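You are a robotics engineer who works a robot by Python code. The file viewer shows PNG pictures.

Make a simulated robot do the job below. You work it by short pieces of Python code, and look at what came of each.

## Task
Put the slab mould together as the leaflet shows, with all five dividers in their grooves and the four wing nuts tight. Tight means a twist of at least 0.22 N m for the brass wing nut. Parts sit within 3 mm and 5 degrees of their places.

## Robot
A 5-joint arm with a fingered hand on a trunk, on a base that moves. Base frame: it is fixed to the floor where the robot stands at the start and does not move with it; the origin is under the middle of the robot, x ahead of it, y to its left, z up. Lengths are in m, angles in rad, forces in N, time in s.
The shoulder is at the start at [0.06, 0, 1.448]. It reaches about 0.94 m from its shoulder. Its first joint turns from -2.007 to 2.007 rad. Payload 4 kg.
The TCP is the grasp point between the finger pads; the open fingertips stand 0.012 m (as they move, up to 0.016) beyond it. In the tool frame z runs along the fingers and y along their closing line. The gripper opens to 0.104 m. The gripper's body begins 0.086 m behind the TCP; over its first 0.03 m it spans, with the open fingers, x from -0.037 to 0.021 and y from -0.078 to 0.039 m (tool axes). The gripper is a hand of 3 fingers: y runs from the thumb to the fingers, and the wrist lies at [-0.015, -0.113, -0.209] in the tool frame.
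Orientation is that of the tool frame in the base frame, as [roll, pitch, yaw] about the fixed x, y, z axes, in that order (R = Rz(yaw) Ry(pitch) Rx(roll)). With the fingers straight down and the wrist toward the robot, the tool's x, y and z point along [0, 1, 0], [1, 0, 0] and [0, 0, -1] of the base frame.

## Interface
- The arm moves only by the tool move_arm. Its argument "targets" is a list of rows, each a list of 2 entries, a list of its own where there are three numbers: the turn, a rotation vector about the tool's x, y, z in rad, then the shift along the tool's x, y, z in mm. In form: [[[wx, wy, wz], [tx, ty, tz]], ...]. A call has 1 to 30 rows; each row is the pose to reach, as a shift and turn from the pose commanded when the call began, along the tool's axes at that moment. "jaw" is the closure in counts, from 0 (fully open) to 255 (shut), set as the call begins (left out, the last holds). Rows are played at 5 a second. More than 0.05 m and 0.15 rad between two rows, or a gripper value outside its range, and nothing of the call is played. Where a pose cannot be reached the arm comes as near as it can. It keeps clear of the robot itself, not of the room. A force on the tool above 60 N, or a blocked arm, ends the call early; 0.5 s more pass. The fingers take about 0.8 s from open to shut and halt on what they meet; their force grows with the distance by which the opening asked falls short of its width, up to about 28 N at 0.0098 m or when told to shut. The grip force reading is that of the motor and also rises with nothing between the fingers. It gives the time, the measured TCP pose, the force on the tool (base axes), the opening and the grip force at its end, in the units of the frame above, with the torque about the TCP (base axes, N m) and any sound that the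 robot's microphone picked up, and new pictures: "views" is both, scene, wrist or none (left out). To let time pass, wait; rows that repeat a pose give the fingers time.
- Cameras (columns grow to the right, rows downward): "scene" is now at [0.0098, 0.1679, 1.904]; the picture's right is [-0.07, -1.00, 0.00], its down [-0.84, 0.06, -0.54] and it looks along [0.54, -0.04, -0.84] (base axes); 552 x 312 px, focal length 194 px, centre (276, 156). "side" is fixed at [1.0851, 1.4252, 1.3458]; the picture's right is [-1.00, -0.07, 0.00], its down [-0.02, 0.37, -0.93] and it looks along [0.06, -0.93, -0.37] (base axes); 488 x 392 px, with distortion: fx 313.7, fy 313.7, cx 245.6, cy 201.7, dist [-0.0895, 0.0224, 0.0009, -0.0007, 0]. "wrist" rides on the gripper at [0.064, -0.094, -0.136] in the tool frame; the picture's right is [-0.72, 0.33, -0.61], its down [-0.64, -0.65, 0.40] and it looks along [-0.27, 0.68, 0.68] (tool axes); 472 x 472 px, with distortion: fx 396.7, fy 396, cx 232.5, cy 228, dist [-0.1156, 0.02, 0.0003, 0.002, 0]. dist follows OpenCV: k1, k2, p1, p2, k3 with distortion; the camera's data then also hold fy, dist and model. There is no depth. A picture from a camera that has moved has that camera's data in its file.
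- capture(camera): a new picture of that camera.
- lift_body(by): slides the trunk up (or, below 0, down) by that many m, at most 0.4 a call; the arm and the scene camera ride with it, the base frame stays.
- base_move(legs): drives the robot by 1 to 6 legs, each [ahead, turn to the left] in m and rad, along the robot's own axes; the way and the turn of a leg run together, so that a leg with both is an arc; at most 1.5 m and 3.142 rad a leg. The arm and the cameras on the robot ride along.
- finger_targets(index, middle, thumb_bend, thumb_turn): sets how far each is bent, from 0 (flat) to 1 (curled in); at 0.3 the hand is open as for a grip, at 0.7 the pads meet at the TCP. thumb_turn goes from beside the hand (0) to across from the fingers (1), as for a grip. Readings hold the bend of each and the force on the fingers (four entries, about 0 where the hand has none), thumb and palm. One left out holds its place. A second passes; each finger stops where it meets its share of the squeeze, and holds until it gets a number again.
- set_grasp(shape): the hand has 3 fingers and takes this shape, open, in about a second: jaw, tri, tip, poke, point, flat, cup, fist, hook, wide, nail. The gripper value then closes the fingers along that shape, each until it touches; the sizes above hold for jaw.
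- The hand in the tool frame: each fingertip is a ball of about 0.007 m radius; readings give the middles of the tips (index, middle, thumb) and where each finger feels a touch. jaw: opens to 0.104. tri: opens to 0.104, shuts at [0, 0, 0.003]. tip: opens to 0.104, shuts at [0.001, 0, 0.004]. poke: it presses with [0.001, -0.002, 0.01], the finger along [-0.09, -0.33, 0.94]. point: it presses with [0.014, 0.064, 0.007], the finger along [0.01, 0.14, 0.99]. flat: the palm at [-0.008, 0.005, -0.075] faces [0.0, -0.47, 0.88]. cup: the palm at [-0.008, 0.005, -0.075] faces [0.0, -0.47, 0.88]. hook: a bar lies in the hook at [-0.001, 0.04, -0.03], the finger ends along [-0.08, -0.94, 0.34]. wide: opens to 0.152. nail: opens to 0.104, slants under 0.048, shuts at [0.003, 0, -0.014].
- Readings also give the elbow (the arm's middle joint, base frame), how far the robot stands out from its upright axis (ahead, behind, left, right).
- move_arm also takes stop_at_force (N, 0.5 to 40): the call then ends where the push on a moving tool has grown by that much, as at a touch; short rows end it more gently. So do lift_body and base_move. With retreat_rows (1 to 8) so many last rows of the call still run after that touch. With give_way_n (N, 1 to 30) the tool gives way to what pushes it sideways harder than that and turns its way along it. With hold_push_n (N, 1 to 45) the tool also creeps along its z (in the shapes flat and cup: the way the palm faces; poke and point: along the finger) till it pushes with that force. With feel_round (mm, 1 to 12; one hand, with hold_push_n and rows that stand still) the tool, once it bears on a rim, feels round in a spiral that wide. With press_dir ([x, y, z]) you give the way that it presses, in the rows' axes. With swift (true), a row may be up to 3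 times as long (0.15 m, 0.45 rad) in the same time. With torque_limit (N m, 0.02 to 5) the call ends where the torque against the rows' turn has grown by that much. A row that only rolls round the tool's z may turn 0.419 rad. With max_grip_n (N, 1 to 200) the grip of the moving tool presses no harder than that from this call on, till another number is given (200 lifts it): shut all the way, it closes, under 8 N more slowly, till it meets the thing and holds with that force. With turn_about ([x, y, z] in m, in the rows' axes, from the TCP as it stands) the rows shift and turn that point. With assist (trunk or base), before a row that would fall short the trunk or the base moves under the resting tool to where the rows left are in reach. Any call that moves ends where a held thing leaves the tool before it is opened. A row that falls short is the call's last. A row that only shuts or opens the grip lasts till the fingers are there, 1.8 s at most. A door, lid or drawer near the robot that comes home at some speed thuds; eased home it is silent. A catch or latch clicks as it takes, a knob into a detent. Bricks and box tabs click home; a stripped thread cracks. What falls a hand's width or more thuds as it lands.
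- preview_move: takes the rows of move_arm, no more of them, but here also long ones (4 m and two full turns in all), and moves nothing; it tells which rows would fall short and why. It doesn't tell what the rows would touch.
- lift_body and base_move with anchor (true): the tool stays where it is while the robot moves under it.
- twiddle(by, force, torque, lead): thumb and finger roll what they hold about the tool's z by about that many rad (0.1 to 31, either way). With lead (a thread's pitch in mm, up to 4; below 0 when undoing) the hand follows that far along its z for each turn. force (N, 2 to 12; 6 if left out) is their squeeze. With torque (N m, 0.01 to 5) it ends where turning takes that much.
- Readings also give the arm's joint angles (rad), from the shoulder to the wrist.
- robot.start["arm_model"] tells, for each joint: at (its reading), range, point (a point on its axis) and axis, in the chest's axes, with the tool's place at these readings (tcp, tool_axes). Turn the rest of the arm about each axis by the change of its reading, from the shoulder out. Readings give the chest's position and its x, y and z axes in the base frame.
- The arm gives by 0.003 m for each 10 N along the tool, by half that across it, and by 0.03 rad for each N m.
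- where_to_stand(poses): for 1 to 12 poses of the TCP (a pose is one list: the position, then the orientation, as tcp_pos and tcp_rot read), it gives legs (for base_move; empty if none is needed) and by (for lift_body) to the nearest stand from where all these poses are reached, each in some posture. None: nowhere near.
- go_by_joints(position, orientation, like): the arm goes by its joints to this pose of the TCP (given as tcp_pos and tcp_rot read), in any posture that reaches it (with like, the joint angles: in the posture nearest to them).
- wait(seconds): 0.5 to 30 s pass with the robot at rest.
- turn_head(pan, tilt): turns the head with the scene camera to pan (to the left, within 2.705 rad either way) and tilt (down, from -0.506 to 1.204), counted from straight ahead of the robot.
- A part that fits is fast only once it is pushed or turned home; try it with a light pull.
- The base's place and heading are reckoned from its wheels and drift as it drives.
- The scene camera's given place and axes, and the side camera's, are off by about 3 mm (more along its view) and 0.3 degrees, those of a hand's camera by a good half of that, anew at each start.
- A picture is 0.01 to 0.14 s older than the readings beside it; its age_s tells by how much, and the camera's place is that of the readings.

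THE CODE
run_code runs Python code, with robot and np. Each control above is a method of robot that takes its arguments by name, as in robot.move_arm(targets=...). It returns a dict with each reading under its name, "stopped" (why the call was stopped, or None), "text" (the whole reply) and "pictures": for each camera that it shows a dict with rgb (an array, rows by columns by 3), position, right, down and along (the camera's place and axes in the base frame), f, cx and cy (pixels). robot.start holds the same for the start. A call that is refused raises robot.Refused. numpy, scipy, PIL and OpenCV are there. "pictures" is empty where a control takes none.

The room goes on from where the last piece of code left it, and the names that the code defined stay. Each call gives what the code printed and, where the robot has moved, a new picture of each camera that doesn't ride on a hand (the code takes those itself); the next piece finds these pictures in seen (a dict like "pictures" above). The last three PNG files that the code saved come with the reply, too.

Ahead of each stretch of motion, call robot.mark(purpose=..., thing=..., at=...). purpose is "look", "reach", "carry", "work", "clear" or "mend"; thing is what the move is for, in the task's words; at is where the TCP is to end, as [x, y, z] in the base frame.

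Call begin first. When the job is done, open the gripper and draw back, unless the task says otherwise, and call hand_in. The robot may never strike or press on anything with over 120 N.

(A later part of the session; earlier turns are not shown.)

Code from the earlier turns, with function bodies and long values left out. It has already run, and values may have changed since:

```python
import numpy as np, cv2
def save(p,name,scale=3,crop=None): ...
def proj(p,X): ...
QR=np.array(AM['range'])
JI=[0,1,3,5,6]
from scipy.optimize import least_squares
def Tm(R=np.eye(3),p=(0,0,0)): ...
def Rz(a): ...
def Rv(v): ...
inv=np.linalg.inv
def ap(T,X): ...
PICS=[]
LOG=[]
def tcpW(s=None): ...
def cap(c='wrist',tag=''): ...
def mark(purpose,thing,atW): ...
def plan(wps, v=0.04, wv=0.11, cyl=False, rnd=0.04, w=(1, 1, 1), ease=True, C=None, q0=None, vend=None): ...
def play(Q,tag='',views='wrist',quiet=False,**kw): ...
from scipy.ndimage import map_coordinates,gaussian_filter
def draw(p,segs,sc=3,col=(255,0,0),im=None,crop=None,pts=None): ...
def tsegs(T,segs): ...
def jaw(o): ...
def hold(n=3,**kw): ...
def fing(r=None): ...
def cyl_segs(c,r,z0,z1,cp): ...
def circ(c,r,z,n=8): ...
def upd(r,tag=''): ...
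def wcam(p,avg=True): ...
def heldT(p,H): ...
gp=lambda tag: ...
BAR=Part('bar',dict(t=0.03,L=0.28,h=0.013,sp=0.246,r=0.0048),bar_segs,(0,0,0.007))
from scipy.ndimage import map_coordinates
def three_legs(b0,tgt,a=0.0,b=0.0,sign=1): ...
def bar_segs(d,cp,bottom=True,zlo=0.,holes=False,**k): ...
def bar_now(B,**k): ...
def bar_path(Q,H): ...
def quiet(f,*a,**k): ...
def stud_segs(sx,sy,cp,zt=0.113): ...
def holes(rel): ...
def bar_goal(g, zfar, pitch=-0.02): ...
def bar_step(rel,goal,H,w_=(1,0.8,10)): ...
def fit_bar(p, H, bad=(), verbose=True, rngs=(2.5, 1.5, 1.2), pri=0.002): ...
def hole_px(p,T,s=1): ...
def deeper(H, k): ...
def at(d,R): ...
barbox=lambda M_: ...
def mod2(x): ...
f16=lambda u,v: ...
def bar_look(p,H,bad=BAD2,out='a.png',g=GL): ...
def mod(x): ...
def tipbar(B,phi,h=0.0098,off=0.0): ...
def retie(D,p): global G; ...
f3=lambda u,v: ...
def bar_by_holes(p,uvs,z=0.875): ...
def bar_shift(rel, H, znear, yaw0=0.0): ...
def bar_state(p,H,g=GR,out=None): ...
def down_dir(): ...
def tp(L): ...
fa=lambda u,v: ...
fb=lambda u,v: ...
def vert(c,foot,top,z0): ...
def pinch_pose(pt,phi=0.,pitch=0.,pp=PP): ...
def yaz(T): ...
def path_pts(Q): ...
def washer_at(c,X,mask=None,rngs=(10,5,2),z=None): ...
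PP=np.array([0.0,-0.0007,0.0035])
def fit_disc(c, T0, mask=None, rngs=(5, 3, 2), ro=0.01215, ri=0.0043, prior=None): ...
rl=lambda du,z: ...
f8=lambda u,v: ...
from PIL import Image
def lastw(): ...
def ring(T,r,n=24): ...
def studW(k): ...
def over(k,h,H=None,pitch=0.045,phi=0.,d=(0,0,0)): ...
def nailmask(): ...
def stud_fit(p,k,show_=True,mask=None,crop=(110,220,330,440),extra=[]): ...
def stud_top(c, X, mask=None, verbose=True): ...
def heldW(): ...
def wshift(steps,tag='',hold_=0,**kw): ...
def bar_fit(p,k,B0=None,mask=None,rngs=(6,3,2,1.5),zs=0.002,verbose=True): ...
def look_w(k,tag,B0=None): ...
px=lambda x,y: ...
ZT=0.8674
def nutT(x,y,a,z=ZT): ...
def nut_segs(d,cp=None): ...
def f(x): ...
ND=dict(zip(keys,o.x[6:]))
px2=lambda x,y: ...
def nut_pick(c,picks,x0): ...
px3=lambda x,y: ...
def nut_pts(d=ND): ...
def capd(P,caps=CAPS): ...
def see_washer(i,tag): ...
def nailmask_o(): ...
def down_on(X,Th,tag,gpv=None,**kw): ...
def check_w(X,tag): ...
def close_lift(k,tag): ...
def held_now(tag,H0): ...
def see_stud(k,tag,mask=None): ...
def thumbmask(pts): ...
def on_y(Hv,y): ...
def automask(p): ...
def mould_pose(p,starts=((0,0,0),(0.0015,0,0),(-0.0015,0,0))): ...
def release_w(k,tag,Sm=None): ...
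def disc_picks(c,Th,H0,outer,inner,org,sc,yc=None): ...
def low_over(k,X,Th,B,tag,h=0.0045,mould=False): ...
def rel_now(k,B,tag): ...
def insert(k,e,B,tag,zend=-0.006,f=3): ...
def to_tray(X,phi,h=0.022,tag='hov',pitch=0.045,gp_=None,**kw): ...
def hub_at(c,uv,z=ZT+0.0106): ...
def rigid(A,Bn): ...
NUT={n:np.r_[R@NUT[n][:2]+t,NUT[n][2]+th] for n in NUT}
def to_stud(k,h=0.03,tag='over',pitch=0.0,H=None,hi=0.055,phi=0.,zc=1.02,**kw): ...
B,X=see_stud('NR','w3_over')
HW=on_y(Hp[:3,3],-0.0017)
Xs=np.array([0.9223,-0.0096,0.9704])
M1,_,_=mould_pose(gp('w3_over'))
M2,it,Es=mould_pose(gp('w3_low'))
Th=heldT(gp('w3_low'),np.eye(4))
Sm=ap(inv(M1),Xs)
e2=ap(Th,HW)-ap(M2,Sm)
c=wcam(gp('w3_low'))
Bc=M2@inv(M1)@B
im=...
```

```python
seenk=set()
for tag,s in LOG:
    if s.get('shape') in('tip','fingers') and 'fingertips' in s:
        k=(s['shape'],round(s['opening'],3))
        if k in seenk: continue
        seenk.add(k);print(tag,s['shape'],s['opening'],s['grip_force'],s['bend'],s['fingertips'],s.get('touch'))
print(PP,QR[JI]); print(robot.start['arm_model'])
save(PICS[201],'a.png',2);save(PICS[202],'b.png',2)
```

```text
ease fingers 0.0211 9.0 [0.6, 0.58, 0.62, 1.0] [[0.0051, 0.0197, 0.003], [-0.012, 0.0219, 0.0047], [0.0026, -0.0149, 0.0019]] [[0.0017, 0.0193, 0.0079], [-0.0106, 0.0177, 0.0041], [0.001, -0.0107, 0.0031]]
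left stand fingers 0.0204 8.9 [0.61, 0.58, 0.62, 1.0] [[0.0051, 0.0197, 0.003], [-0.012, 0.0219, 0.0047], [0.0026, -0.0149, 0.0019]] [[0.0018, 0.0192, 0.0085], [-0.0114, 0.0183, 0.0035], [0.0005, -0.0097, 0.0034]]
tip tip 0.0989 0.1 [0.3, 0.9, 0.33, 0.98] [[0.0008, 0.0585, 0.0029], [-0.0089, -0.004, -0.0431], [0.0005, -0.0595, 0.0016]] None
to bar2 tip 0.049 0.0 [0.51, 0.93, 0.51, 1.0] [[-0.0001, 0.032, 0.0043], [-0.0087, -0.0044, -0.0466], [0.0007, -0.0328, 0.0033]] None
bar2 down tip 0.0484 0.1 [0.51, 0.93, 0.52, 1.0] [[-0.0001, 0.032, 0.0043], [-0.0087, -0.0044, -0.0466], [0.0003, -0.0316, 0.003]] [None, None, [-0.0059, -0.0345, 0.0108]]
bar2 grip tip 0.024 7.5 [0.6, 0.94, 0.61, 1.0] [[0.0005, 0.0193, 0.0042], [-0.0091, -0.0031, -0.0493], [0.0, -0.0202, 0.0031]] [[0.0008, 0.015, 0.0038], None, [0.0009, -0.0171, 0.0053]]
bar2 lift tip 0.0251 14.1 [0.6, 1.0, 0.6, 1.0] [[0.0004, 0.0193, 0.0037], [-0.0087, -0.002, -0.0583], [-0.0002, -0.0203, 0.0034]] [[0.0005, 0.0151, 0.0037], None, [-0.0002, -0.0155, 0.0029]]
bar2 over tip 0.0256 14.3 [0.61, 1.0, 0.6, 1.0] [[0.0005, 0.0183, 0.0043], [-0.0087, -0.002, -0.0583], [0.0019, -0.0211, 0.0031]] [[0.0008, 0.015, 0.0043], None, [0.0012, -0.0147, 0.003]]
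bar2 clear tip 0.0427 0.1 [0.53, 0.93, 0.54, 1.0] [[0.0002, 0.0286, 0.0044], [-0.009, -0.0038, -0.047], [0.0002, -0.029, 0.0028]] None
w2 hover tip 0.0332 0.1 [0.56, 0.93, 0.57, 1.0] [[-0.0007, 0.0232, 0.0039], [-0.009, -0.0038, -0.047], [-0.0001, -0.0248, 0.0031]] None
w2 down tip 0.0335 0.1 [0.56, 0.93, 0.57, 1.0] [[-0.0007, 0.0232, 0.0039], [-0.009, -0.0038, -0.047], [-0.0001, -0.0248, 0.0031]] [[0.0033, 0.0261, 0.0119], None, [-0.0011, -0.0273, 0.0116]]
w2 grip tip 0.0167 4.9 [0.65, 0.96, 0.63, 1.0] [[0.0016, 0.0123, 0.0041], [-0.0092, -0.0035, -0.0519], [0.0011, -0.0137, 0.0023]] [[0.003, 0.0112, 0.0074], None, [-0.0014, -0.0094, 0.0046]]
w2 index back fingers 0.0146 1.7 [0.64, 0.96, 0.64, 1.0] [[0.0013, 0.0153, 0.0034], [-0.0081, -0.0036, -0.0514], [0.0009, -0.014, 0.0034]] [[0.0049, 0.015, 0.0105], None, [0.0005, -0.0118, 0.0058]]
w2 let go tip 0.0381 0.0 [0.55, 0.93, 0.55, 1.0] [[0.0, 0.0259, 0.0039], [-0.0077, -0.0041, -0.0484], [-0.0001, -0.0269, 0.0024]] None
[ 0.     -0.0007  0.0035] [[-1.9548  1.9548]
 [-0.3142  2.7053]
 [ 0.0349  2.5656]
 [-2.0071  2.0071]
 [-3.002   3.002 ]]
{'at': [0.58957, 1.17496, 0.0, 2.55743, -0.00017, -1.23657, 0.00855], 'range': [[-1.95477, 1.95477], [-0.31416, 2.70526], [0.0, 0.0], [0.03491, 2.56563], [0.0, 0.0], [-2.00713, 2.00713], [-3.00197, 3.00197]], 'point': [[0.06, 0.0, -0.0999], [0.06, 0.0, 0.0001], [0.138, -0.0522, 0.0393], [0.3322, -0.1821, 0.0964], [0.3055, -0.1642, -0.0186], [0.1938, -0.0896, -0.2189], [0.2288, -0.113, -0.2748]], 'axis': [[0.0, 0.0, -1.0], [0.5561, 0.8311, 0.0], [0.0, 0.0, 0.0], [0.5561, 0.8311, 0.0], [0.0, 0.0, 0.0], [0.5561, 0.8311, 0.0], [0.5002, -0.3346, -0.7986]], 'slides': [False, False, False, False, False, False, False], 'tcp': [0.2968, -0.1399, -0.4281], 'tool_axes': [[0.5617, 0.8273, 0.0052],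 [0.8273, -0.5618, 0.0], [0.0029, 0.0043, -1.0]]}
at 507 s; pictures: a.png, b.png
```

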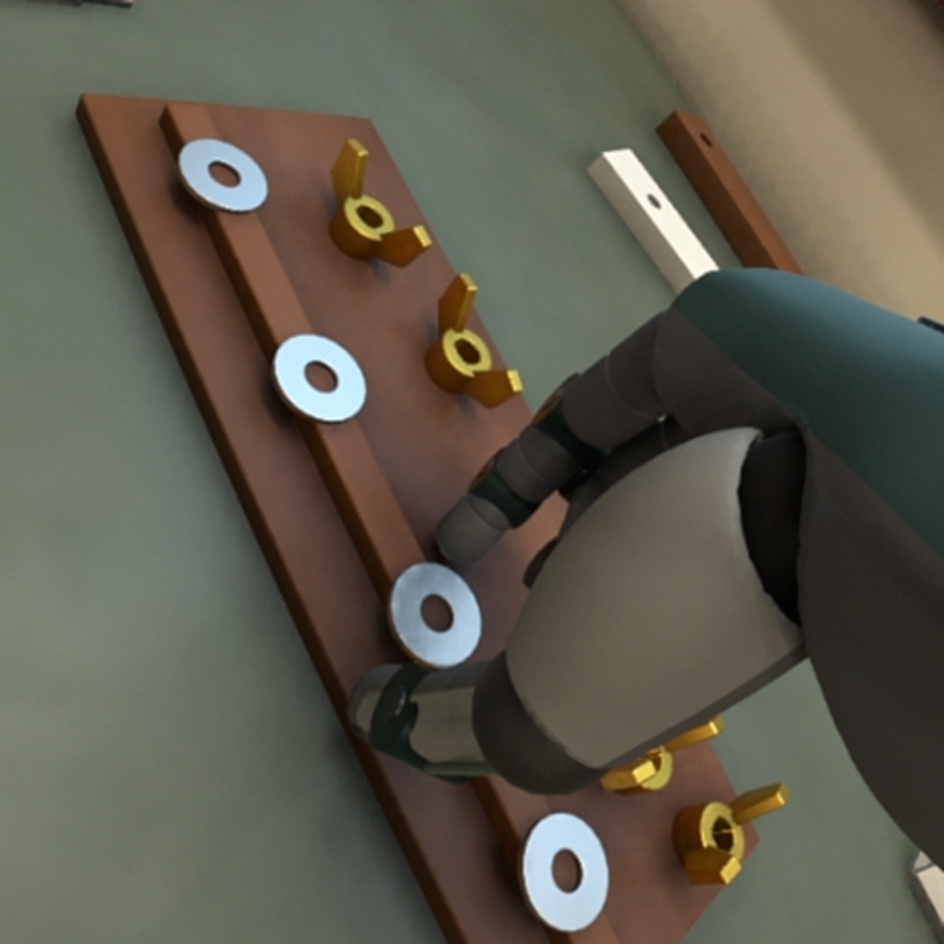

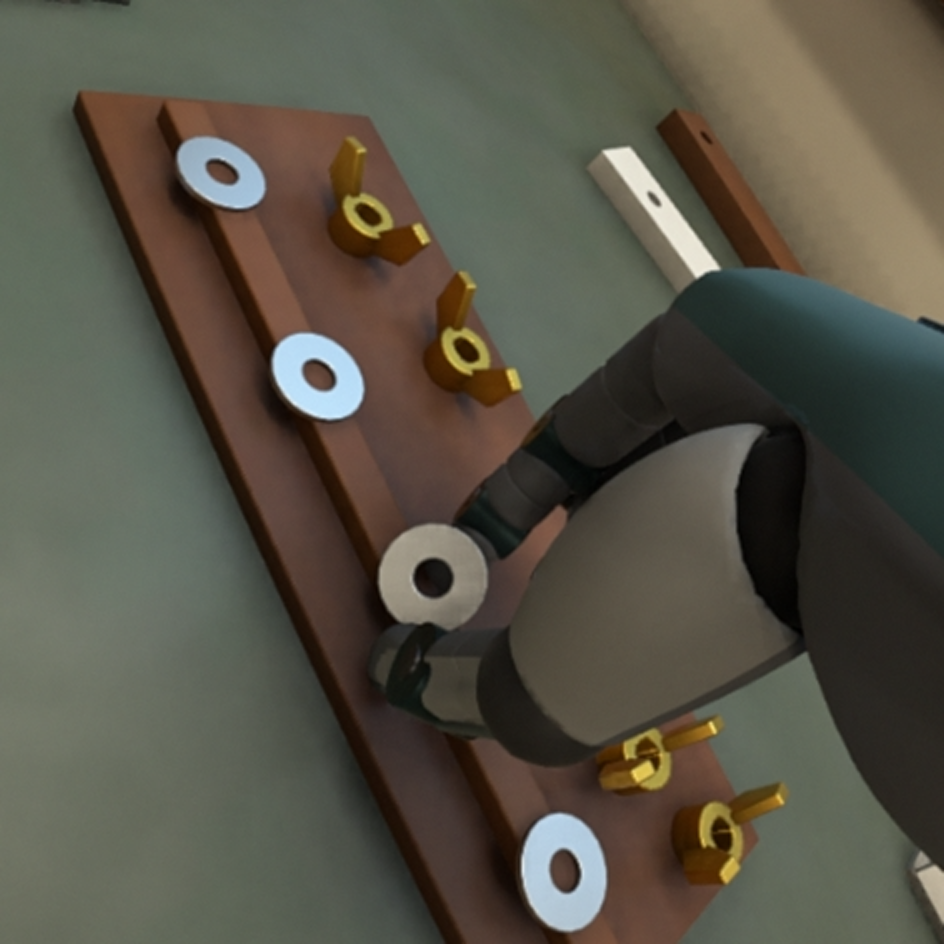

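```python
GN=np.array([0.0005,-0.0005,0.0115])   # nut's underside in the tool frame at the pinch
def nutP(n): return np.r_[NUT[n][:2],ZT]
Tg=pinch_pose(nutP(1),0,0.03,GN);print(Tg[:3,3],yaz(Tg),NUT[1][2]-yaz(Tg))
mark('reach','wing nut',Tg[:3,3])
r=upd(robot.set_grasp(shape='tip'),'tip');fing(r)
def to_nut(n,phi=0.,h=0.03,tag='nhov',pitch=0.03,**kw):
    X=nutP(n);gp_=GN
    T0=tcpW();P0=ap(T0,gp_);near=P0[0]<1.0;right=P0[1]<0.1;zc=1.015
    wps=[pinch_pose((P0[0]+(0.025 if near else -0.01),P0[1]+0.025,zc),0,0.0,gp_)]
    if right and near: wps+=[pinch_pose((1.0,0.25,zc+.005),0,0.01,gp_)]
    wps+=[pinch_pose((1.05 if near else 1.14,0.45,zc+.005),phi*.2,pitch,gp_),pinch_pose((X[0]-0.03,0.77,0.985),phi*0.8,pitch,gp_),pinch_pose(X+[0,0,h+0.05],phi,pitch,gp_),pinch_pose(X+[0,0,h],phi,pitch,gp_)]
    Q=plan(wps,v=0.042,rnd=0.06);P=path_pts(Q);print(len(Q),'z over block',P[(P[:,1]>0.68)&(P[:,1]<0.84)][:,2].min())
    return play(Q,tag,**kw)
r=to_nut(1,tag='n1_hov',views=None,jaw=jaw(0.032));fing(r)
p=cap('wrist','n1_hov');c=wcam(p);Th=heldT(p,np.eye(4))
im=draw(c,[s for n in NUT for s in tsegs(nutT(*NUT[n]),nut_segs(ND))],sc=6,crop=(140,230,300,400));Image.fromarray(im).save('a.png');save(c,'b.png',2)
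```

```text
[1.1874 1.0503 0.8789] 0.7291261698405663 1.107559684920119
bend [0.33, 0.93, 0.36, 0.98] ff [0.0, 0.0, 0.0, 0.0, 0.0, 0.0] tips [[0.0004, 0.0539, 0.0043], [-0.0084, -0.0035, -0.0469], [0.0009, -0.0581, 0.0019]] touch None
31 z over block 0.9903877571358382
t 515.6 stop None | tcpW [1.1914 1.0503 0.9103] y [0.7523 0.6582 0.0286] z [ 0.0215  0.0188 -0.9996] | F [ 0.2066 -0.6762 -0.7   ] M [-0.0068 -0.0213  0.    ] open 0.0306 grip 0.0 | q [-1.011  1.248  1.037  0.18   0.003] base [ 0.586   0.5631 -0.2874] chest z 1.2481
   >> ["joints allow a turn about the tool's z of: [0.0, 0.0]"]
bend [0.57, 0.93, 0.58, 1.0] ff [0.0, 0.0, 0.1, 0.0, 0.1, 0.0] tips [[0.0003, 0.0234, 0.0038], [-0.0084, -0.0035, -0.0469], [-0.0003, -0.0239, 0.0027]] touch None
at 516 s; pictures: scene, side, a.png, b.png
```

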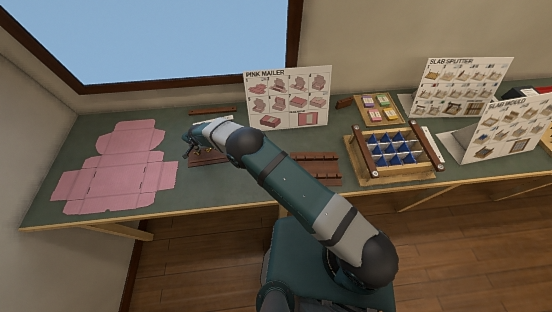

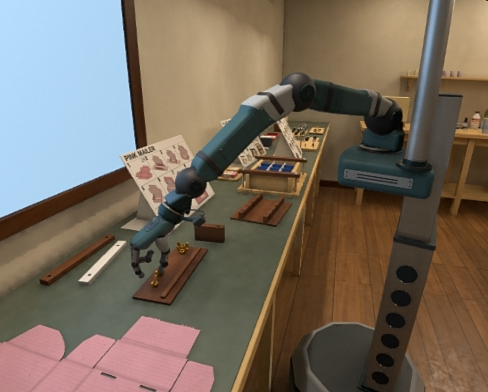

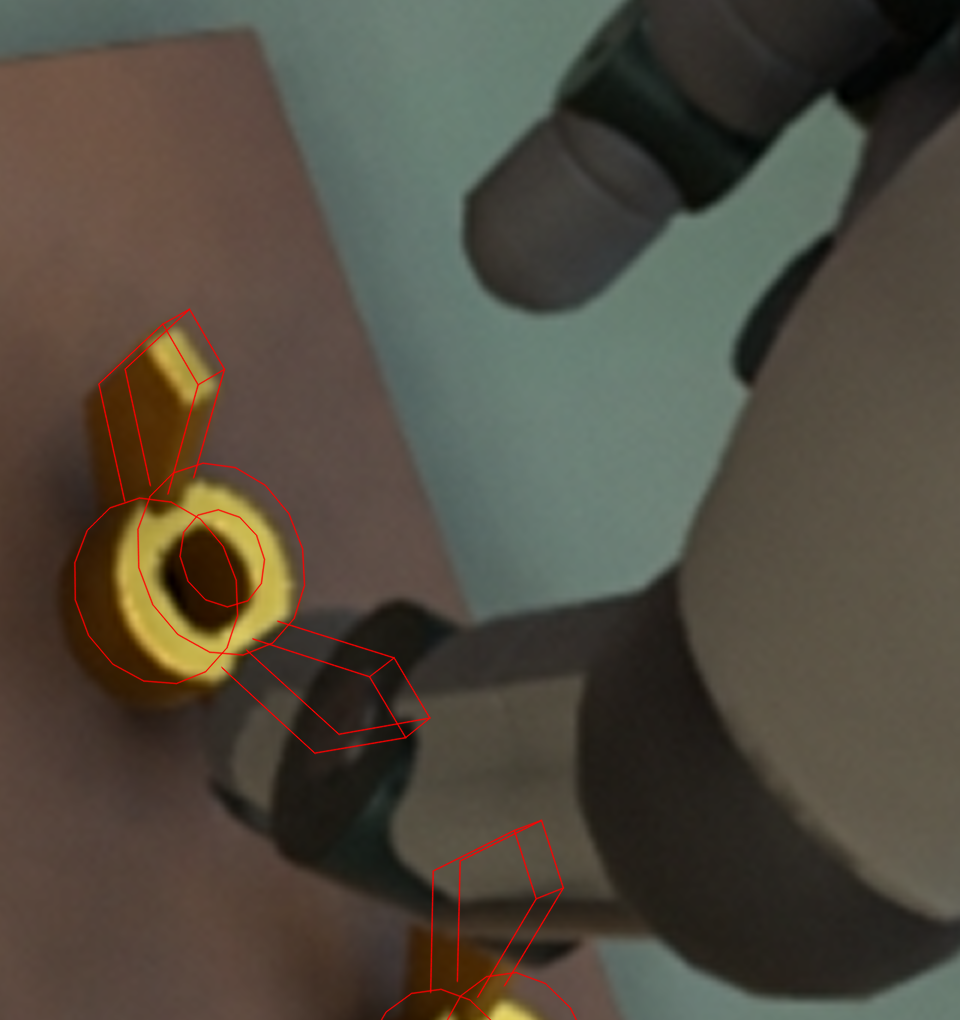

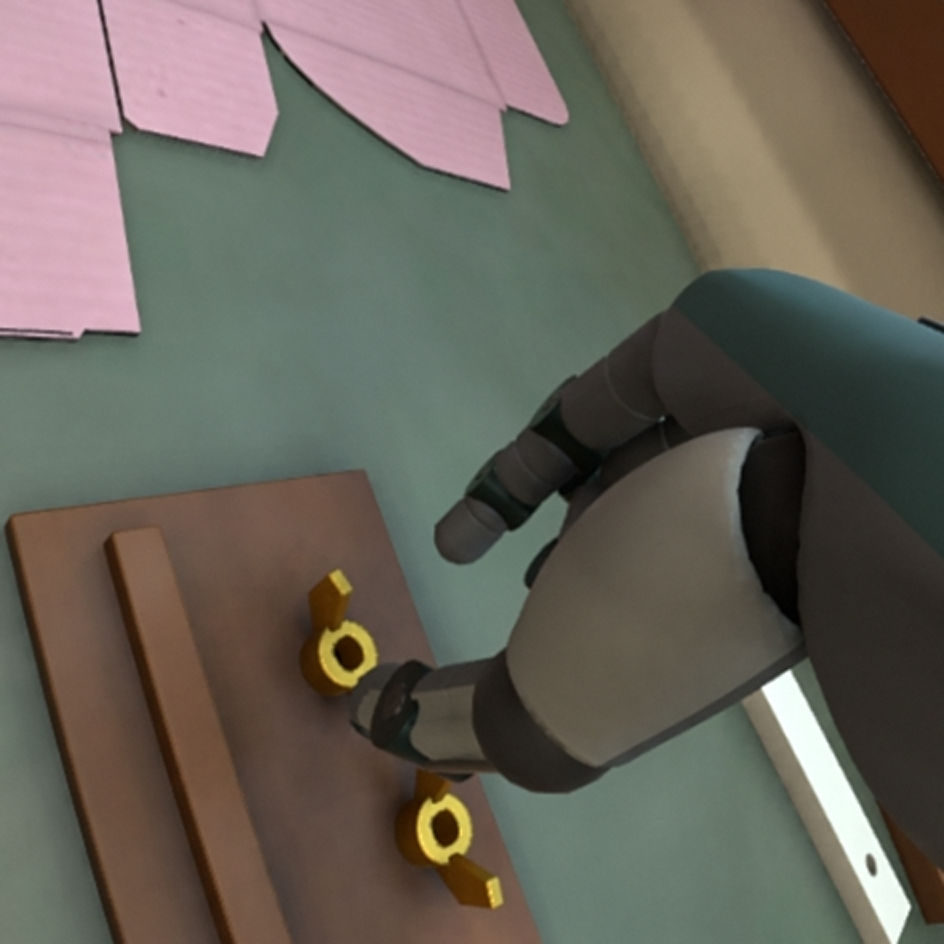

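```python
ND.update(ri=0.0037)
def nut_samples(cp,d=ND,ds=0.0012):
    # sample points + tangents on the visible edges, nut frame; cp camera place in the nut frame
    P=[];Tn=[];t=d['t']/2
    def line(a,b):
        a,b=np.array(a,float),np.array(b,float);L=np.linalg.norm(b-a);n=max(1,int(L/ds))
        for s in (np.arange(n)+.5)/n: P.append(a+(b-a)*s);Tn.append((b-a)/L)
    poly=[(d['r0'],d['z0']),(d['R1'],d['z1']),(d['R2'],d['H']),(d['R3'],d['H']),(d['r4'],d['h'])]
    for s in(-1,1):
        for yy in(-t,t):
            for a,b in zip(poly[:-1],poly[1:]): line([s*a[0],yy,a[1]],[s*b[0],yy,b[1]])
        for a in poly[1:4]: line([s*a[0],-t,a[1]],[s*a[0],t,a[1]])
    for r_,z in((d['rt'],d['h']),(d['ri'],d['h']),(d['rb'],0)):
        n=int(2*np.pi*r_/ds)
        for a in np.arange(n)*2*np.pi/n: P.append([r_*np.cos(a),r_*np.sin(a),z]);Tn.append([-np.sin(a),np.cos(a),0])
    for a,b in cyl_segs((0,0),d['rb'],0.0005,d['h']-.0005,cp): line(a,b)
    P=np.array(P,float);Tn=np.array(Tn,float)
    # visibility
    U=cp-P;U/=np.linalg.norm(U,axis=1)[:,None];s=np.arange(0.0007,0.045,0.0003);X=P[:,None]+s[None,:,None]*U[:,None];e=0.00012
    rr=np.hypot(X[...,0],X[...,1]);ins=(rr<d['rb']-e)&(rr>d['ri']+e)&(X[...,2]>e)&(X[...,2]<d['h']-e)
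    w_=np.abs(X[...,1])<t-e;ax=np.abs(X[...,0]);pl=poly+[poly[0]]
    for a,b in zip(pl[:-1],pl[1:]):
        nx,nz=(b[1]-a[1]),-(b[0]-a[0]);L=np.hypot(nx,nz);w_&=((ax-a[0])*nx+(X[...,2]-a[1])*nz)/L<-e
    vis=~(ins|w_).any(1);return P[vis],Tn[vis]
def fit_nut(c,T0,free=(0,1,5),mask=None,rngs=(5,3,2,1.25),prior=None,d=None,thr=5,verbose=True):
    d=d or ND;T=T0.copy();im=gaussian_filter(c['rgb'].astype(np.float32),(0.5,0.5,0));im=np.stack([im[...,0],im[...,1],(im[...,0]-im[...,2])*1.0],-1);free=list(free);piv=Tm(p=[0,0,0.01])
    def pose(T,x):
        y=np.zeros(6);y[free]=x;return T@piv@Tm(Rv(y[3:]),y[:3])@inv(piv)
    for rng in rngs:
        P,Tn=nut_samples(ap(inv(T),c['position']),d);uv=proj(c,ap(T,P));tg=proj(c,ap(T,P+1e-4*Tn))-uv;L=np.linalg.norm(tg,axis=1);n=np.stack([tg[:,1],-tg[:,0]],1)/L[:,None]
        ok=(L>0.05)&(uv>3).all(1)&(uv<468).all(1)
        if mask is not None: ok&=~mask[np.clip(np.round(uv[:,1]).astype(int),0,471),np.clip(np.round(uv[:,0]).astype(int),0,471)]
        P,uv,n=P[ok],uv[ok],n[ok];s=np.arange(-rng-.25,rng+.3,.25);Y=uv[:,None]+s[None,:,None]*n[:,None]
        v=np.stack([map_coordinates(im[...,k],[Y[...,1],Y[...,0]],order=3,prefilter=False,mode='nearest') for k in range(3)],-1);g=np.linalg.norm(np.gradient(v,.25,axis=1),axis=-1)
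        loc=(g[:,1:-1]>=g[:,:-2])&(g[:,1:-1]>g[:,2:])&(g[:,1:-1]>thr);sc=np.where(loc,np.sqrt(g[:,1:-1])*np.exp(-(s[1:-1]/rng)**2),0);j=sc.argmax(1)+1;k_=sc.max(1)>0;i=np.arange(len(j))
        dd=(g[i,j-1]-g[i,j+1])/(2*(g[i,j-1]-2*g[i,j]+g[i,j+1])-1e-9);E=(uv+(s[j]+.25*np.clip(dd,-1,1))[:,None]*n)[k_];P,n=P[k_],n[k_]
        def f(x):
            Tt=pose(T,x);r=((proj(c,ap(Tt,P))-E)*n).sum(1);r=np.sign(r)*0.4*np.sqrt(np.log1p((r/0.4)**2))
            return np.r_[r,prior(Tt)] if prior else r
        o=least_squares(f,np.zeros(len(free)),x_scale=np.array([1e-3]*3+[.05]*3)[free],max_nfev=30);T=pose(T,o.x)
    r=((proj(c,ap(T,P))-E)*n).sum(1);score=(np.abs(r)<0.5).sum()
    if verbose: print('nut',T[:3,3],'yaw %.3f'%np.arctan2(T[1,0],T[0,0]),'axis',T[:3,2],'n',len(r),'score',score,'med %.2f'%np.median(np.abs(r)))
    return T,score,E
def brass(c,grow=2):
    a=gaussian_filter(c['rgb'].astype(np.float32),(0.6,0.6,0));m=((a[...,0]-a[...,2])>0.52*a[...,0])&(a[...,0]>35)&(a[...,1]>0.42*a[...,0])
    return cv2.dilate(m.astype(np.uint8),np.ones((2*grow+1,)*2,np.uint8))>0
def draw_nut(c,T,sc=8,crop=None,im=None,col=(255,0,0),E=None):
    P,_=nut_samples(ap(inv(T),c['position']),ND,0.0004);uv=proj(c,ap(T,P))
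    if im is None: im=cv2.resize(c['rgb'],None,fx=sc,fy=sc,interpolation=cv2.INTER_CUBIC)
    for x in uv: cv2.circle(im,tuple((((x+.5)*sc-.5)*16).astype(int)),14,col,-1,cv2.LINE_AA,4)
    if crop is None: u0=proj(c,ap(T,[0,0,.01]))[0].astype(int);crop=(max(0,u0[0]-60),max(0,u0[1]-60),u0[0]+60,u0[1]+60)
    return im[crop[1]*sc:crop[3]*sc,crop[0]*sc:crop[2]*sc]
T1,sc_,E=fit_nut(c,nutT(*NUT[1]),mask=~brass(c))
T1b,_,_=fit_nut(c,T1,free=(0,1,2,5),mask=~brass(c),rngs=(2,1.25))
T2,_,_=fit_nut(c,nutT(*NUT[2]),mask=~brass(c))
T2b,_,_=fit_nut(c,T2,free=range(6),mask=~brass(c),rngs=(2,1.25))
Image.fromarray(np.concatenate([draw_nut(c,T1,6),draw_nut(c,T2,6,crop=(160,352,280,472))],1)).save('a.png')
```

```text
nut [1.1847 1.0492 0.8674] yaw 1.817 axis [0. 0. 1.] n 121 score 66 med 0.47
nut [1.1828 1.0488 0.8701] yaw 1.810 axis [0. 0. 1.] n 119 score 67 med 0.41
nut [1.1956 1.0022 0.8674] yaw 1.781 axis [0. 0. 1.] n 97 score 53 med 0.39
nut [1.1955 1.0021 0.8679] yaw 1.794 axis [-0.0464  0.0143  0.9988] n 97 score 65 med 0.25
at 516 s; pictures: a.png
```

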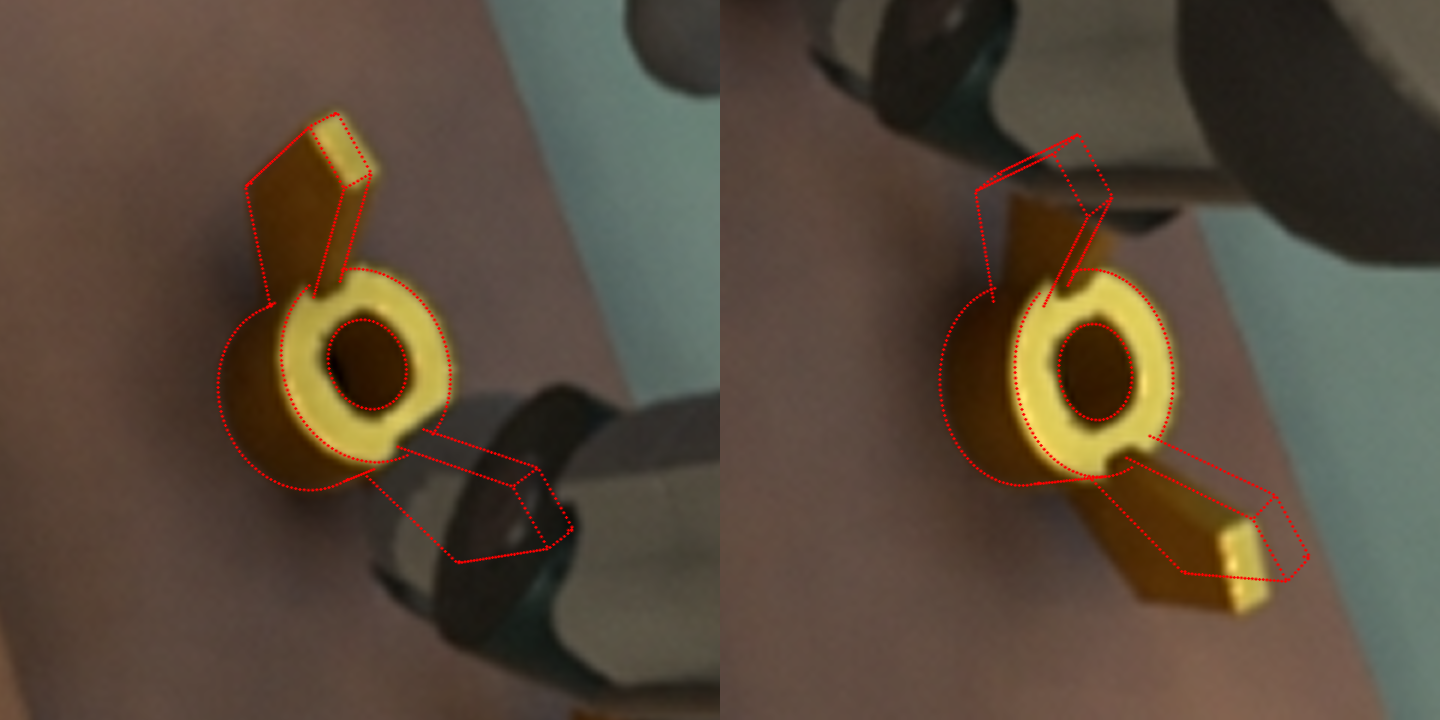

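```python
def nut_all(d,cp,ds=0.0012):
    P=[];Tn=[];t=d['t']/2
    def line(a,b,n):
        a,b=np.array(a,float),np.array(b,float);L=np.linalg.norm(b-a);n=max(1,int(n*0.0012/ds))
        for s in (np.arange(n)+.5)/n: P.append(a+(b-a)*s);Tn.append((b-a)/L)
    poly=[(d['r0'],d['z0']),(d['R1'],d['z1']),(d['R2'],d['H']),(d['R3'],d['H']),(d['r4'],d['h'])]
    for s in(-1,1):
        for yy in(-t,t):
            for a,b,n in zip(poly[:-1],poly[1:],(8,9,4,10)): line([s*a[0],yy,a[1]],[s*b[0],yy,b[1]],n)
        for a in poly[1:4]: line([s*a[0],-t,a[1]],[s*a[0],t,a[1]],2)
    for r_,z,n in((d['rt'],d['h'],40),(d['ri'],d['h'],20),(d['rb'],0,40)):
        n=int(n*0.0012/ds)
        for a in np.arange(n)*2*np.pi/n: P.append([r_*np.cos(a),r_*np.sin(a),z]);Tn.append([-np.sin(a),np.cos(a),0])
    for (a,_),(_,b) in zip(cyl_segs((0,0),d['rb'],0.0005,0,cp),cyl_segs((0,0),d['rt'],0,d['h']-.0005,cp)): line(a,b,7)
    return np.array(P,float),np.array(Tn,float),poly
def nut_vis(P,poly,d,cp):
    t=d['t']/2;U=cp-P;U/=np.linalg.norm(U,axis=1)[:,None];s=np.arange(0.0007,0.045,0.0003);X=P[:,None]+s[None,:,None]*U[:,None];e=0.00012
    rr=np.hypot(X[...,0],X[...,1]);ins=(rr<d['rb']+(d['rt']-d['rb'])*X[...,2]/d['h']-e)&(rr>d['ri']+e)&(X[...,2]>e)&(X[...,2]<d['h']-e)
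    w_=np.abs(X[...,1])<t-e;ax=np.abs(X[...,0]);pl=poly+[poly[0]]
    for a,b in zip(pl[:-1],pl[1:]):
        nx,nz=(b[1]-a[1]),-(b[0]-a[0]);L=np.hypot(nx,nz);w_&=((ax-a[0])*nx+(X[...,2]-a[1])*nz)/L<-e
    return ~(ins|w_).any(1)
def nut_samples(cp,d=None,ds=0.0012):
    d=d or ND;P,Tn,poly=nut_all(d,cp,ds);v=nut_vis(P,poly,d,cp);return P[v],Tn[v]
def nut_edges(c,T,d,rng,mask,thr=5):
    im=gaussian_filter(c['rgb'].astype(np.float32),(0.5,0.5,0));im=np.stack([im[...,0],im[...,1],(im[...,0]-im[...,2])*1.0],-1);cp=ap(inv(T),c['position'])
    P,Tn,poly=nut_all(d,cp);ok=nut_vis(P,poly,d,cp);uv=proj(c,ap(T,P));tg=proj(c,ap(T,P+1e-4*Tn))-uv;L=np.linalg.norm(tg,axis=1);n=np.stack([tg[:,1],-tg[:,0]],1)/L[:,None]
    ok&=(L>0.05)&(uv>3).all(1)&(uv<468).all(1)
    if mask is not None: ok&=~mask[np.clip(np.round(uv[:,1]).astype(int),0,471),np.clip(np.round(uv[:,0]).astype(int),0,471)]
    I=np.nonzero(ok)[0];uv,n=uv[I],n[I];s=np.arange(-rng-.25,rng+.3,.25);Y=uv[:,None]+s[None,:,None]*n[:,None]
    v=np.stack([map_coordinates(im[...,k],[Y[...,1],Y[...,0]],order=3,prefilter=False,mode='nearest') for k in range(3)],-1);g=np.linalg.norm(np.gradient(v,.25,axis=1),axis=-1)
    loc=(g[:,1:-1]>=g[:,:-2])&(g[:,1:-1]>g[:,2:])&(g[:,1:-1]>thr);sc=np.where(loc,np.sqrt(g[:,1:-1])*np.exp(-(s[1:-1]/rng)**2),0);j=sc.argmax(1)+1;k_=sc.max(1)>0;i=np.arange(len(j))
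    dd=(g[i,j-1]-g[i,j+1])/(2*(g[i,j-1]-2*g[i,j]+g[i,j+1])-1e-9);E=(uv+(s[j]+.25*np.clip(dd,-1,1))[:,None]*n)
    return I[k_],E[k_],n[k_],cp
obs=[(207,[1.1915,1.0503,1.7634]),(207,[1.1997,1.0025,1.4652]),(209,[1.1915,1.0503,1.7634]),(209,[1.1997,1.0025,1.4652]),(214,[1.1915,1.0503,1.7634]),(214,[1.1997,1.0025,1.4652]),(214,[1.1941,0.8587,0.0154]),(gp('w3_slip')['id'],NUT[2]),(gp('w3_hov')['id'],NUT[2]),(gp('n1_hov')['id'],[1.1847,1.0492,1.83]),(gp('n1_hov')['id'],[1.1956,1.0022,1.54])]
cs=[wcam(PICS[i]) for i,_ in obs];mks=[~brass(c_,1) for c_ in cs];xs=np.array([x for _,x in obs],float);keys=['t','r0','z0','R1','z1','R2','H','R3','r4','h','rt','rb','ri'];d=dict(ND);d.update(t=0.0036,rt=0.0083,rb=0.0082,ri=0.004)
for it_,rng in enumerate((4,3,2,2,1.5,1.25,1.25)):
    Es=[nut_edges(c_,nutT(*x),d,rng,m) for c_,x,m in zip(cs,xs,mks)];fk_=[k for k in keys if k!='r0'] if it_>1 else []
    def f(z):
        dd=dict(d);dd.update(zip(fk_,z[xs.size:]));out=[]
        for c_,x,(I,E,n,cp) in zip(cs,z[:xs.size].reshape(-1,3),Es):
            out.append(((proj(c_,ap(nutT(*x),nut_all(dd,cp)[0][I]))-E)*n).sum(1))
        return np.concatenate(out)
    o=least_squares(f,np.r_[xs.ravel(),[d[k] for k in fk_]],loss='cauchy',f_scale=0.4,x_scale=np.r_[np.tile([1e-3,1e-3,.05],len(xs)),[1e-3]*len(fk_)],max_nfev=8);xs=o.x[:xs.size].reshape(-1,3);d.update(zip(fk_,o.x[xs.size:]))
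print({k:round(float(v),4) for k,v in d.items()},np.median(np.abs(o.fun)));print(xs)
ND.update(d)
Image.fromarray(np.concatenate([draw_nut(cs[i],nutT(*xs[i]),6)[:660,:660] for i in(4,9)],1)).save('a.png')
```

```text
{'t': 0.0034, 'r0': 0.008, 'z0': 0.0027, 'R1': 0.0179, 'z1': 0.0093, 'R2': 0.019, 'H': 0.0211, 'R3': 0.0131, 'r4': 0.0063, 'h': 0.0097, 'rt': 0.0082, 'rb': 0.0084, 'ri': 0.0042} 0.17132421498871614
[[1.1925 1.0518 1.7467]
 [1.201  1.0036 1.4616]
 [1.1921 1.0517 1.7408]
 [1.2005 1.0038 1.4615]
 [1.1923 1.051  1.7432]
 [1.2005 1.0028 1.4525]
 [1.1951 0.8582 0.0259]
 [1.1981 1.0032 1.5175]
 [1.1991 1.0039 1.526 ]
 [1.1852 1.0493 1.8039]
 [1.1961 1.002  1.5104]]
at 516 s; pictures: a.png
```

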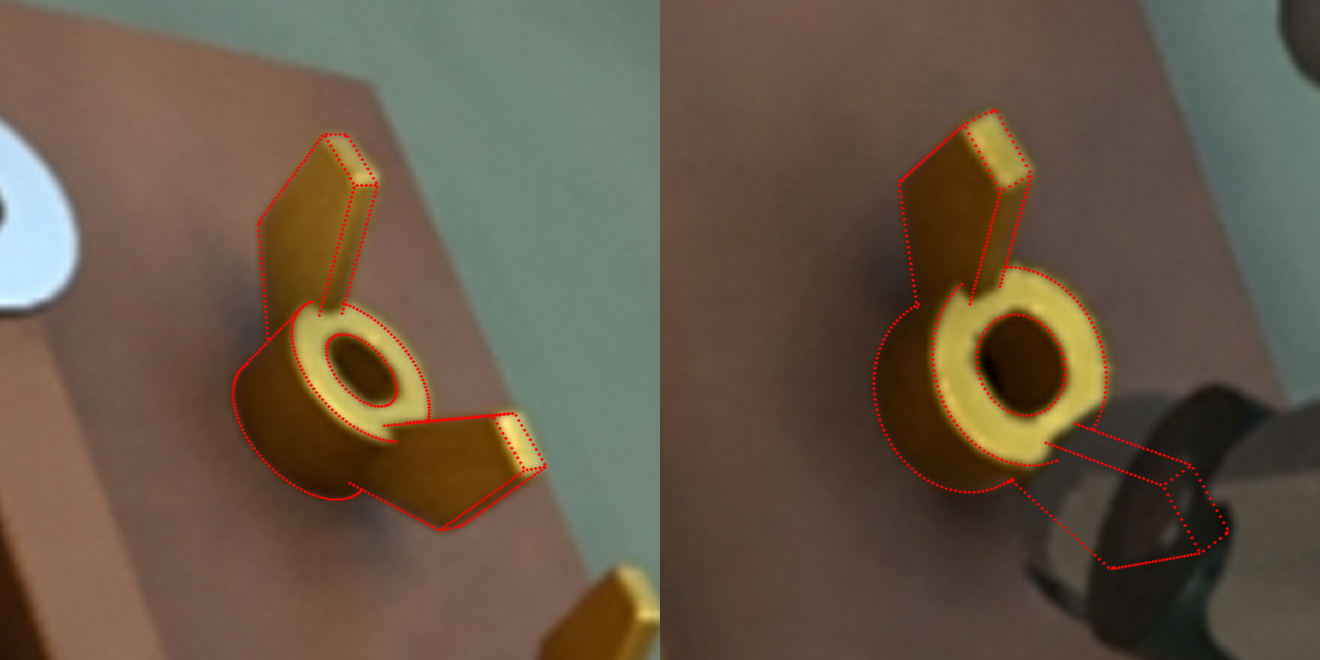

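```python
T1=nutT(*xs[9]);NUT[1]=xs[9].copy();NUT[2]=xs[10].copy()
r=down_on(T1[:3,3],Th,'n1_down',gpv=np.array([0.0005,-0.0005,0.0116]))
def see_nut(T0,tag,free=(0,1,5),prior=None,rngs=(5,3,2,1.25),crop=(160,240,300,370),p=None):
    p=p or cap('wrist',tag);c=wcam(p);Th=heldT(p,np.eye(4))
    T,sc_,E=fit_nut(c,T0,free=free,mask=~brass(c,1),prior=prior,rngs=rngs);H=inv(Th)@T
    print('   in tool',H[:3,3],'axis',H[:3,2],'wing',H[:3,0])
    Image.fromarray(draw_nut(c,T,7,crop=crop)).save('a.png');return T,H,Th
T1,H1,Th=see_nut(T1,'n1_down')
_=fit_nut(wcam(lastw()),T1,free=(0,1,2,5),mask=~brass(wcam(lastw()),1),rngs=(2,1.25));print(ap(inv(Th),_[0][:3,3]))
```

```text
d [-0.0059 -0.0012 -0.0313]
t 516.8 stop None | tcpW [1.1864 1.0489 0.8809] y [0.7503 0.6603 0.0326] z [ 0.0205  0.026  -0.9995] | F [-1.8311 -0.589   2.1   ] M [-0.029   0.0562  0.02  ] open 0.0308 grip 0.1 | q [-1.014  1.307  1.014  0.143  0.007] base [ 0.586   0.5631 -0.2874] chest z 1.2481
   >> ['touch: [-, -, [0.0038, -0.0266, 0.0114]]', "joints allow a turn about the tool's z of: [0.0, 0.0]"]
bend [0.57, 0.93, 0.58, 1.0] ff [0.0, 0.1, 0.0, 0.1, 1.9, 0.1] tips [[0.0003, 0.0234, 0.0038], [-0.0084, -0.0035, -0.0469], [-0.0003, -0.0239, 0.0027]] touch [None, None, [0.0038, -0.0266, 0.0114]]
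nut [1.1858 1.0495 0.8674] yaw 1.804 axis [0. 0. 1.] n 139 score 120 med 0.21
   in tool [ 0.0006 -0.0011  0.0135] axis [ 0.0054  0.0324 -0.9995] wing [0.8838 0.4676 0.02  ]
nut [1.1853 1.0494 0.868 ] yaw 1.804 axis [0. 0. 1.] n 139 score 120 med 0.21
[ 0.0008 -0.0015  0.0129]
at 517 s; pictures: scene, side, a.png
```

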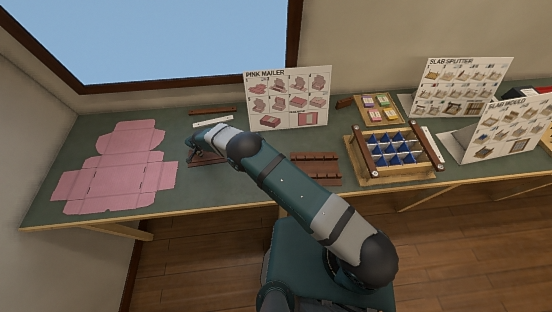

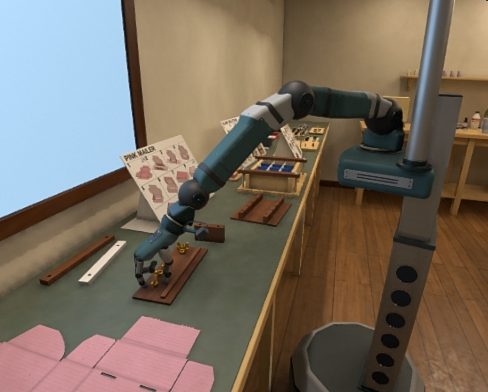

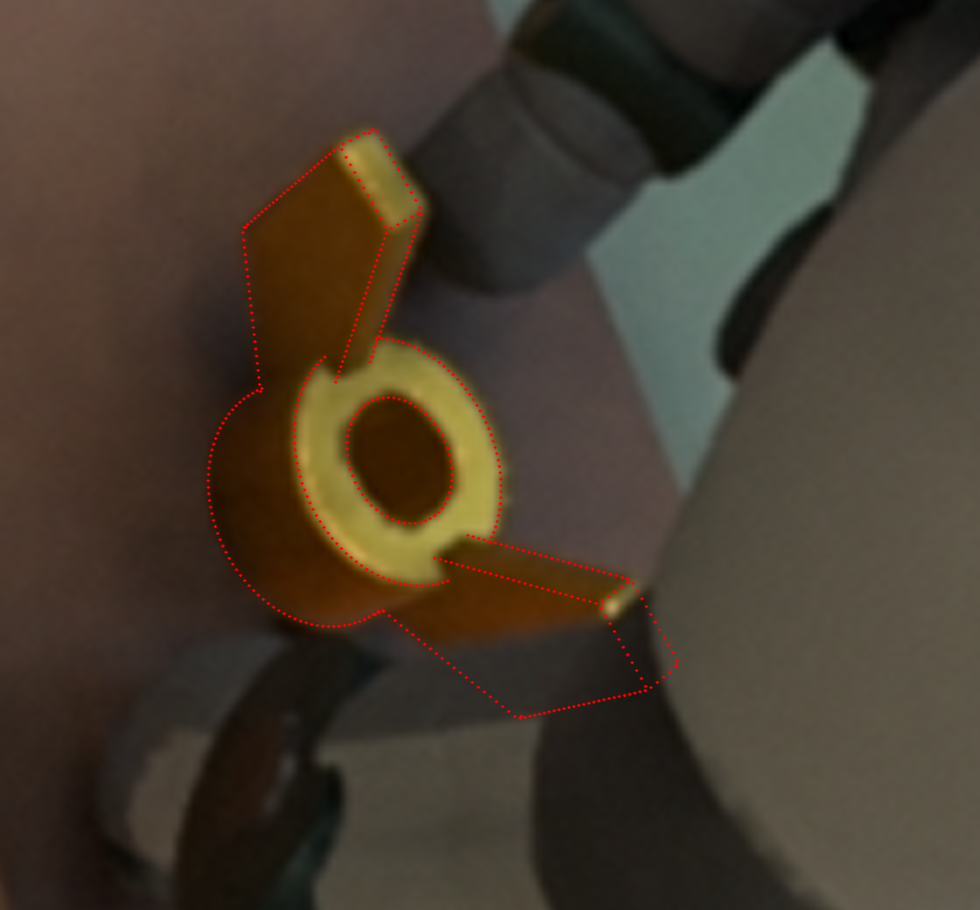

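```python
r=hold(5,tag='n1_grip',jaw=255,max_grip_n=8,views=None);fing(r)
T1,H1,Th=see_nut(T1,'n1_grip',free=range(6))
```

```text
t 518.9 stop None | tcpW [1.1865 1.0484 0.8812] y [0.7504 0.6604 0.0286] z [ 0.0182  0.0226 -0.9996] | F [-0.5312 -0.4876  1.3   ] M [0.0022 0.0509 0.    ] open 0.0091 grip 8.2 | q [-1.014  1.307  1.016  0.145  0.009] base [ 0.586   0.5631 -0.2874] chest z 1.2481
   >> ['mean force: [-0.76, -0.24, 2.92]', 'touch: [[0.0011, 0.0051, 0.0036], -, [0.0007, -0.0131, 0.0057]]', "joints allow a turn about the tool's z of: [0.0, 0.0]"]
bend [0.68, 0.99, 0.64, 1.0] ff [7.9, 0.0, 0.1, 0.1, 10.7, 0.1] tips [[0.0005, 0.0094, 0.0036], [-0.0087, -0.0026, -0.0566], [-0.0001, -0.0179, 0.0024]] touch [[0.0011, 0.0051, 0.0036], None, [0.0007, -0.0131, 0.0057]]
nut [1.1657 1.0439 0.892 ] yaw 1.910 axis [-0.012   0.075   0.9971] n 42 score 29 med 0.24
   in tool [ 0.0098 -0.0188 -0.0111] axis [ 0.0695  0.0703 -0.9952] wing [0.9252 0.3686 0.0907]
at 519 s; pictures: scene, side, a.png
```

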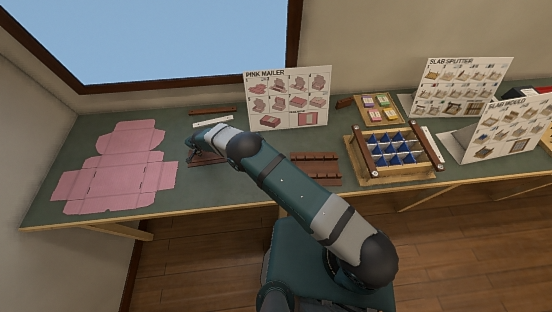

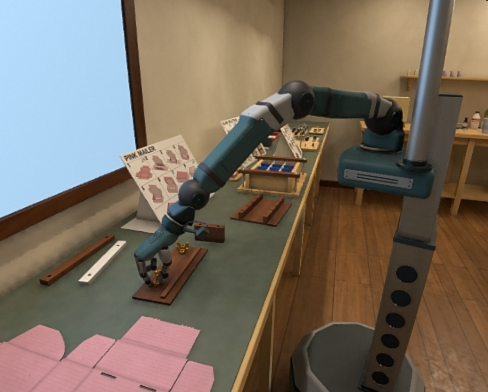

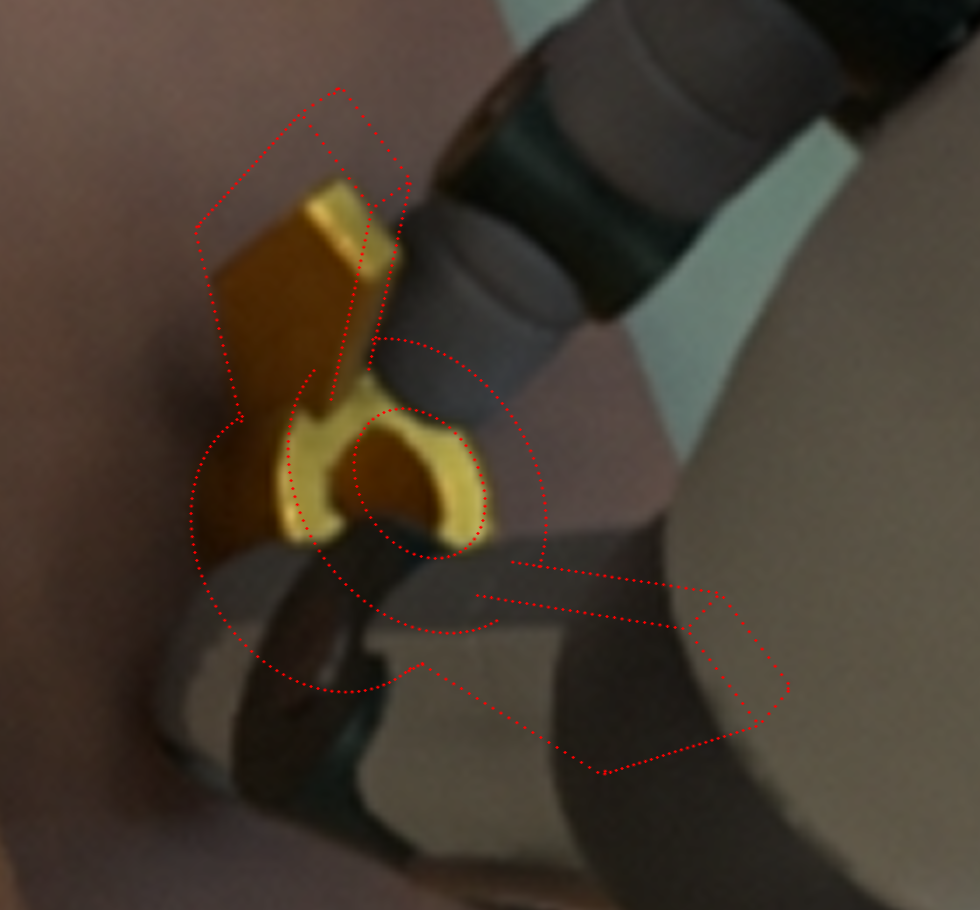

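```python
def held_nut(tag,H0,p=None,starts=((0,0),),zs=0.001,crop=(160,240,300,370),rngs=(4,2.5,1.5,1.25)):
    p=p or cap('wrist',tag);c=wcam(p);Th=heldT(p,np.eye(4));tp=np.array(p['st']['fingertips']);yc=(tp[0,1]+tp[2,1])/2;mk=~brass(c,1);Thi=inv(Th)
    def prior(T):
        h=ap(Thi@T,[0,0,0.009]);return np.array([(h[1]-yc)/0.001*0.6,(h[2]-0.0035)/zs*0.4])
    best=None
    for a,b in starts:
        Hs=H0@Tm(p=[0,0,.009])@Tm(Rz(a))@Tm(p=[0,0,-.009]);Hs=Tm(p=[0,0,.0035])@Tm(Rv([0,b,0]))@Tm(p=[0,0,-.0035])@Hs;Hs[1,3]+=yc-ap(Hs,[0,0,.009])[1]
        o=fit_nut(c,Th@Hs,free=range(6),mask=mk,prior=prior,rngs=rngs,verbose=False)
        if best is None or o[1]>best[1]: best=o
    T=best[0];H=Thi@T;print('score',best[1],len(best[2]),'in tool',H[:3,3],'axis',H[:3,2],'wing',H[:3,0],'axisW',T[:3,2],'yc',yc)
    Image.fromarray(draw_nut(c,T,7,crop=crop)).save('a.png');return H,Th
H0=inv(Th)@nutT(1.1858,1.0495,1.804)
Hg,_=held_nut('',H0,p=gp('n1_grip'),starts=[(0,0),(.1,0),(-.1,0)])
mark('carry','wing nut',over('FL',0,GN)[:3,3])
r=wshift([((0,0,0.004),1),((0,0,0.012),1),((0,0,0.024),1)],'n1_lift',views=None);fing(r)
H1,Th=held_nut('n1_lift',Hg,starts=[(0,0),(0,.15),(0,-.15)])
```

```text
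score 79 91 in tool [ 0.0014 -0.0046  0.012 ] axis [-0.0242 -0.0151 -0.9997] wing [ 0.9328  0.3594 -0.0279] axisW [-0.0144 -0.0517  0.9986] yc -0.0042499999999999994
t 519.9 stop None | tcpW [1.1852 1.0488 0.9045] y [0.7503 0.6603 0.0316] z [ 0.0197  0.0254 -0.9995] | F [-0.0898 -0.7225  0.1   ] M [ 0.0068  0.0213 -0.03  ] open 0.0091 grip 7.7 | q [-1.014  1.246  1.061  0.155  0.007] base [ 0.586   0.5631 -0.2874] chest z 1.2481
   >> ['touch: [[0.0013, 0.0051, 0.0039], -, [0.0004, -0.0112, 0.0027]]', "joints allow a turn about the tool's z of: [0.0, 0.0]"]
bend [0.68, 1.0, 0.64, 1.0] ff [8.0, 0.0, 0.0, 0.1, 8.0, 0.1] tips [[0.0005, 0.0094, 0.0036], [-0.0096, -0.0024, -0.0595], [-0.0005, -0.0172, 0.0034]] touch [[0.0013, 0.0051, 0.0039], None, [0.0004, -0.0112, 0.0027]]
score 64 82 in tool [ 0.0012 -0.0044  0.012 ] axis [-0.0235 -0.01   -0.9998] wing [ 0.9377  0.3466 -0.0255] axisW [-0.0124 -0.0497  0.9989] yc -0.0039
at 520 s; pictures: scene, side, a.png
```

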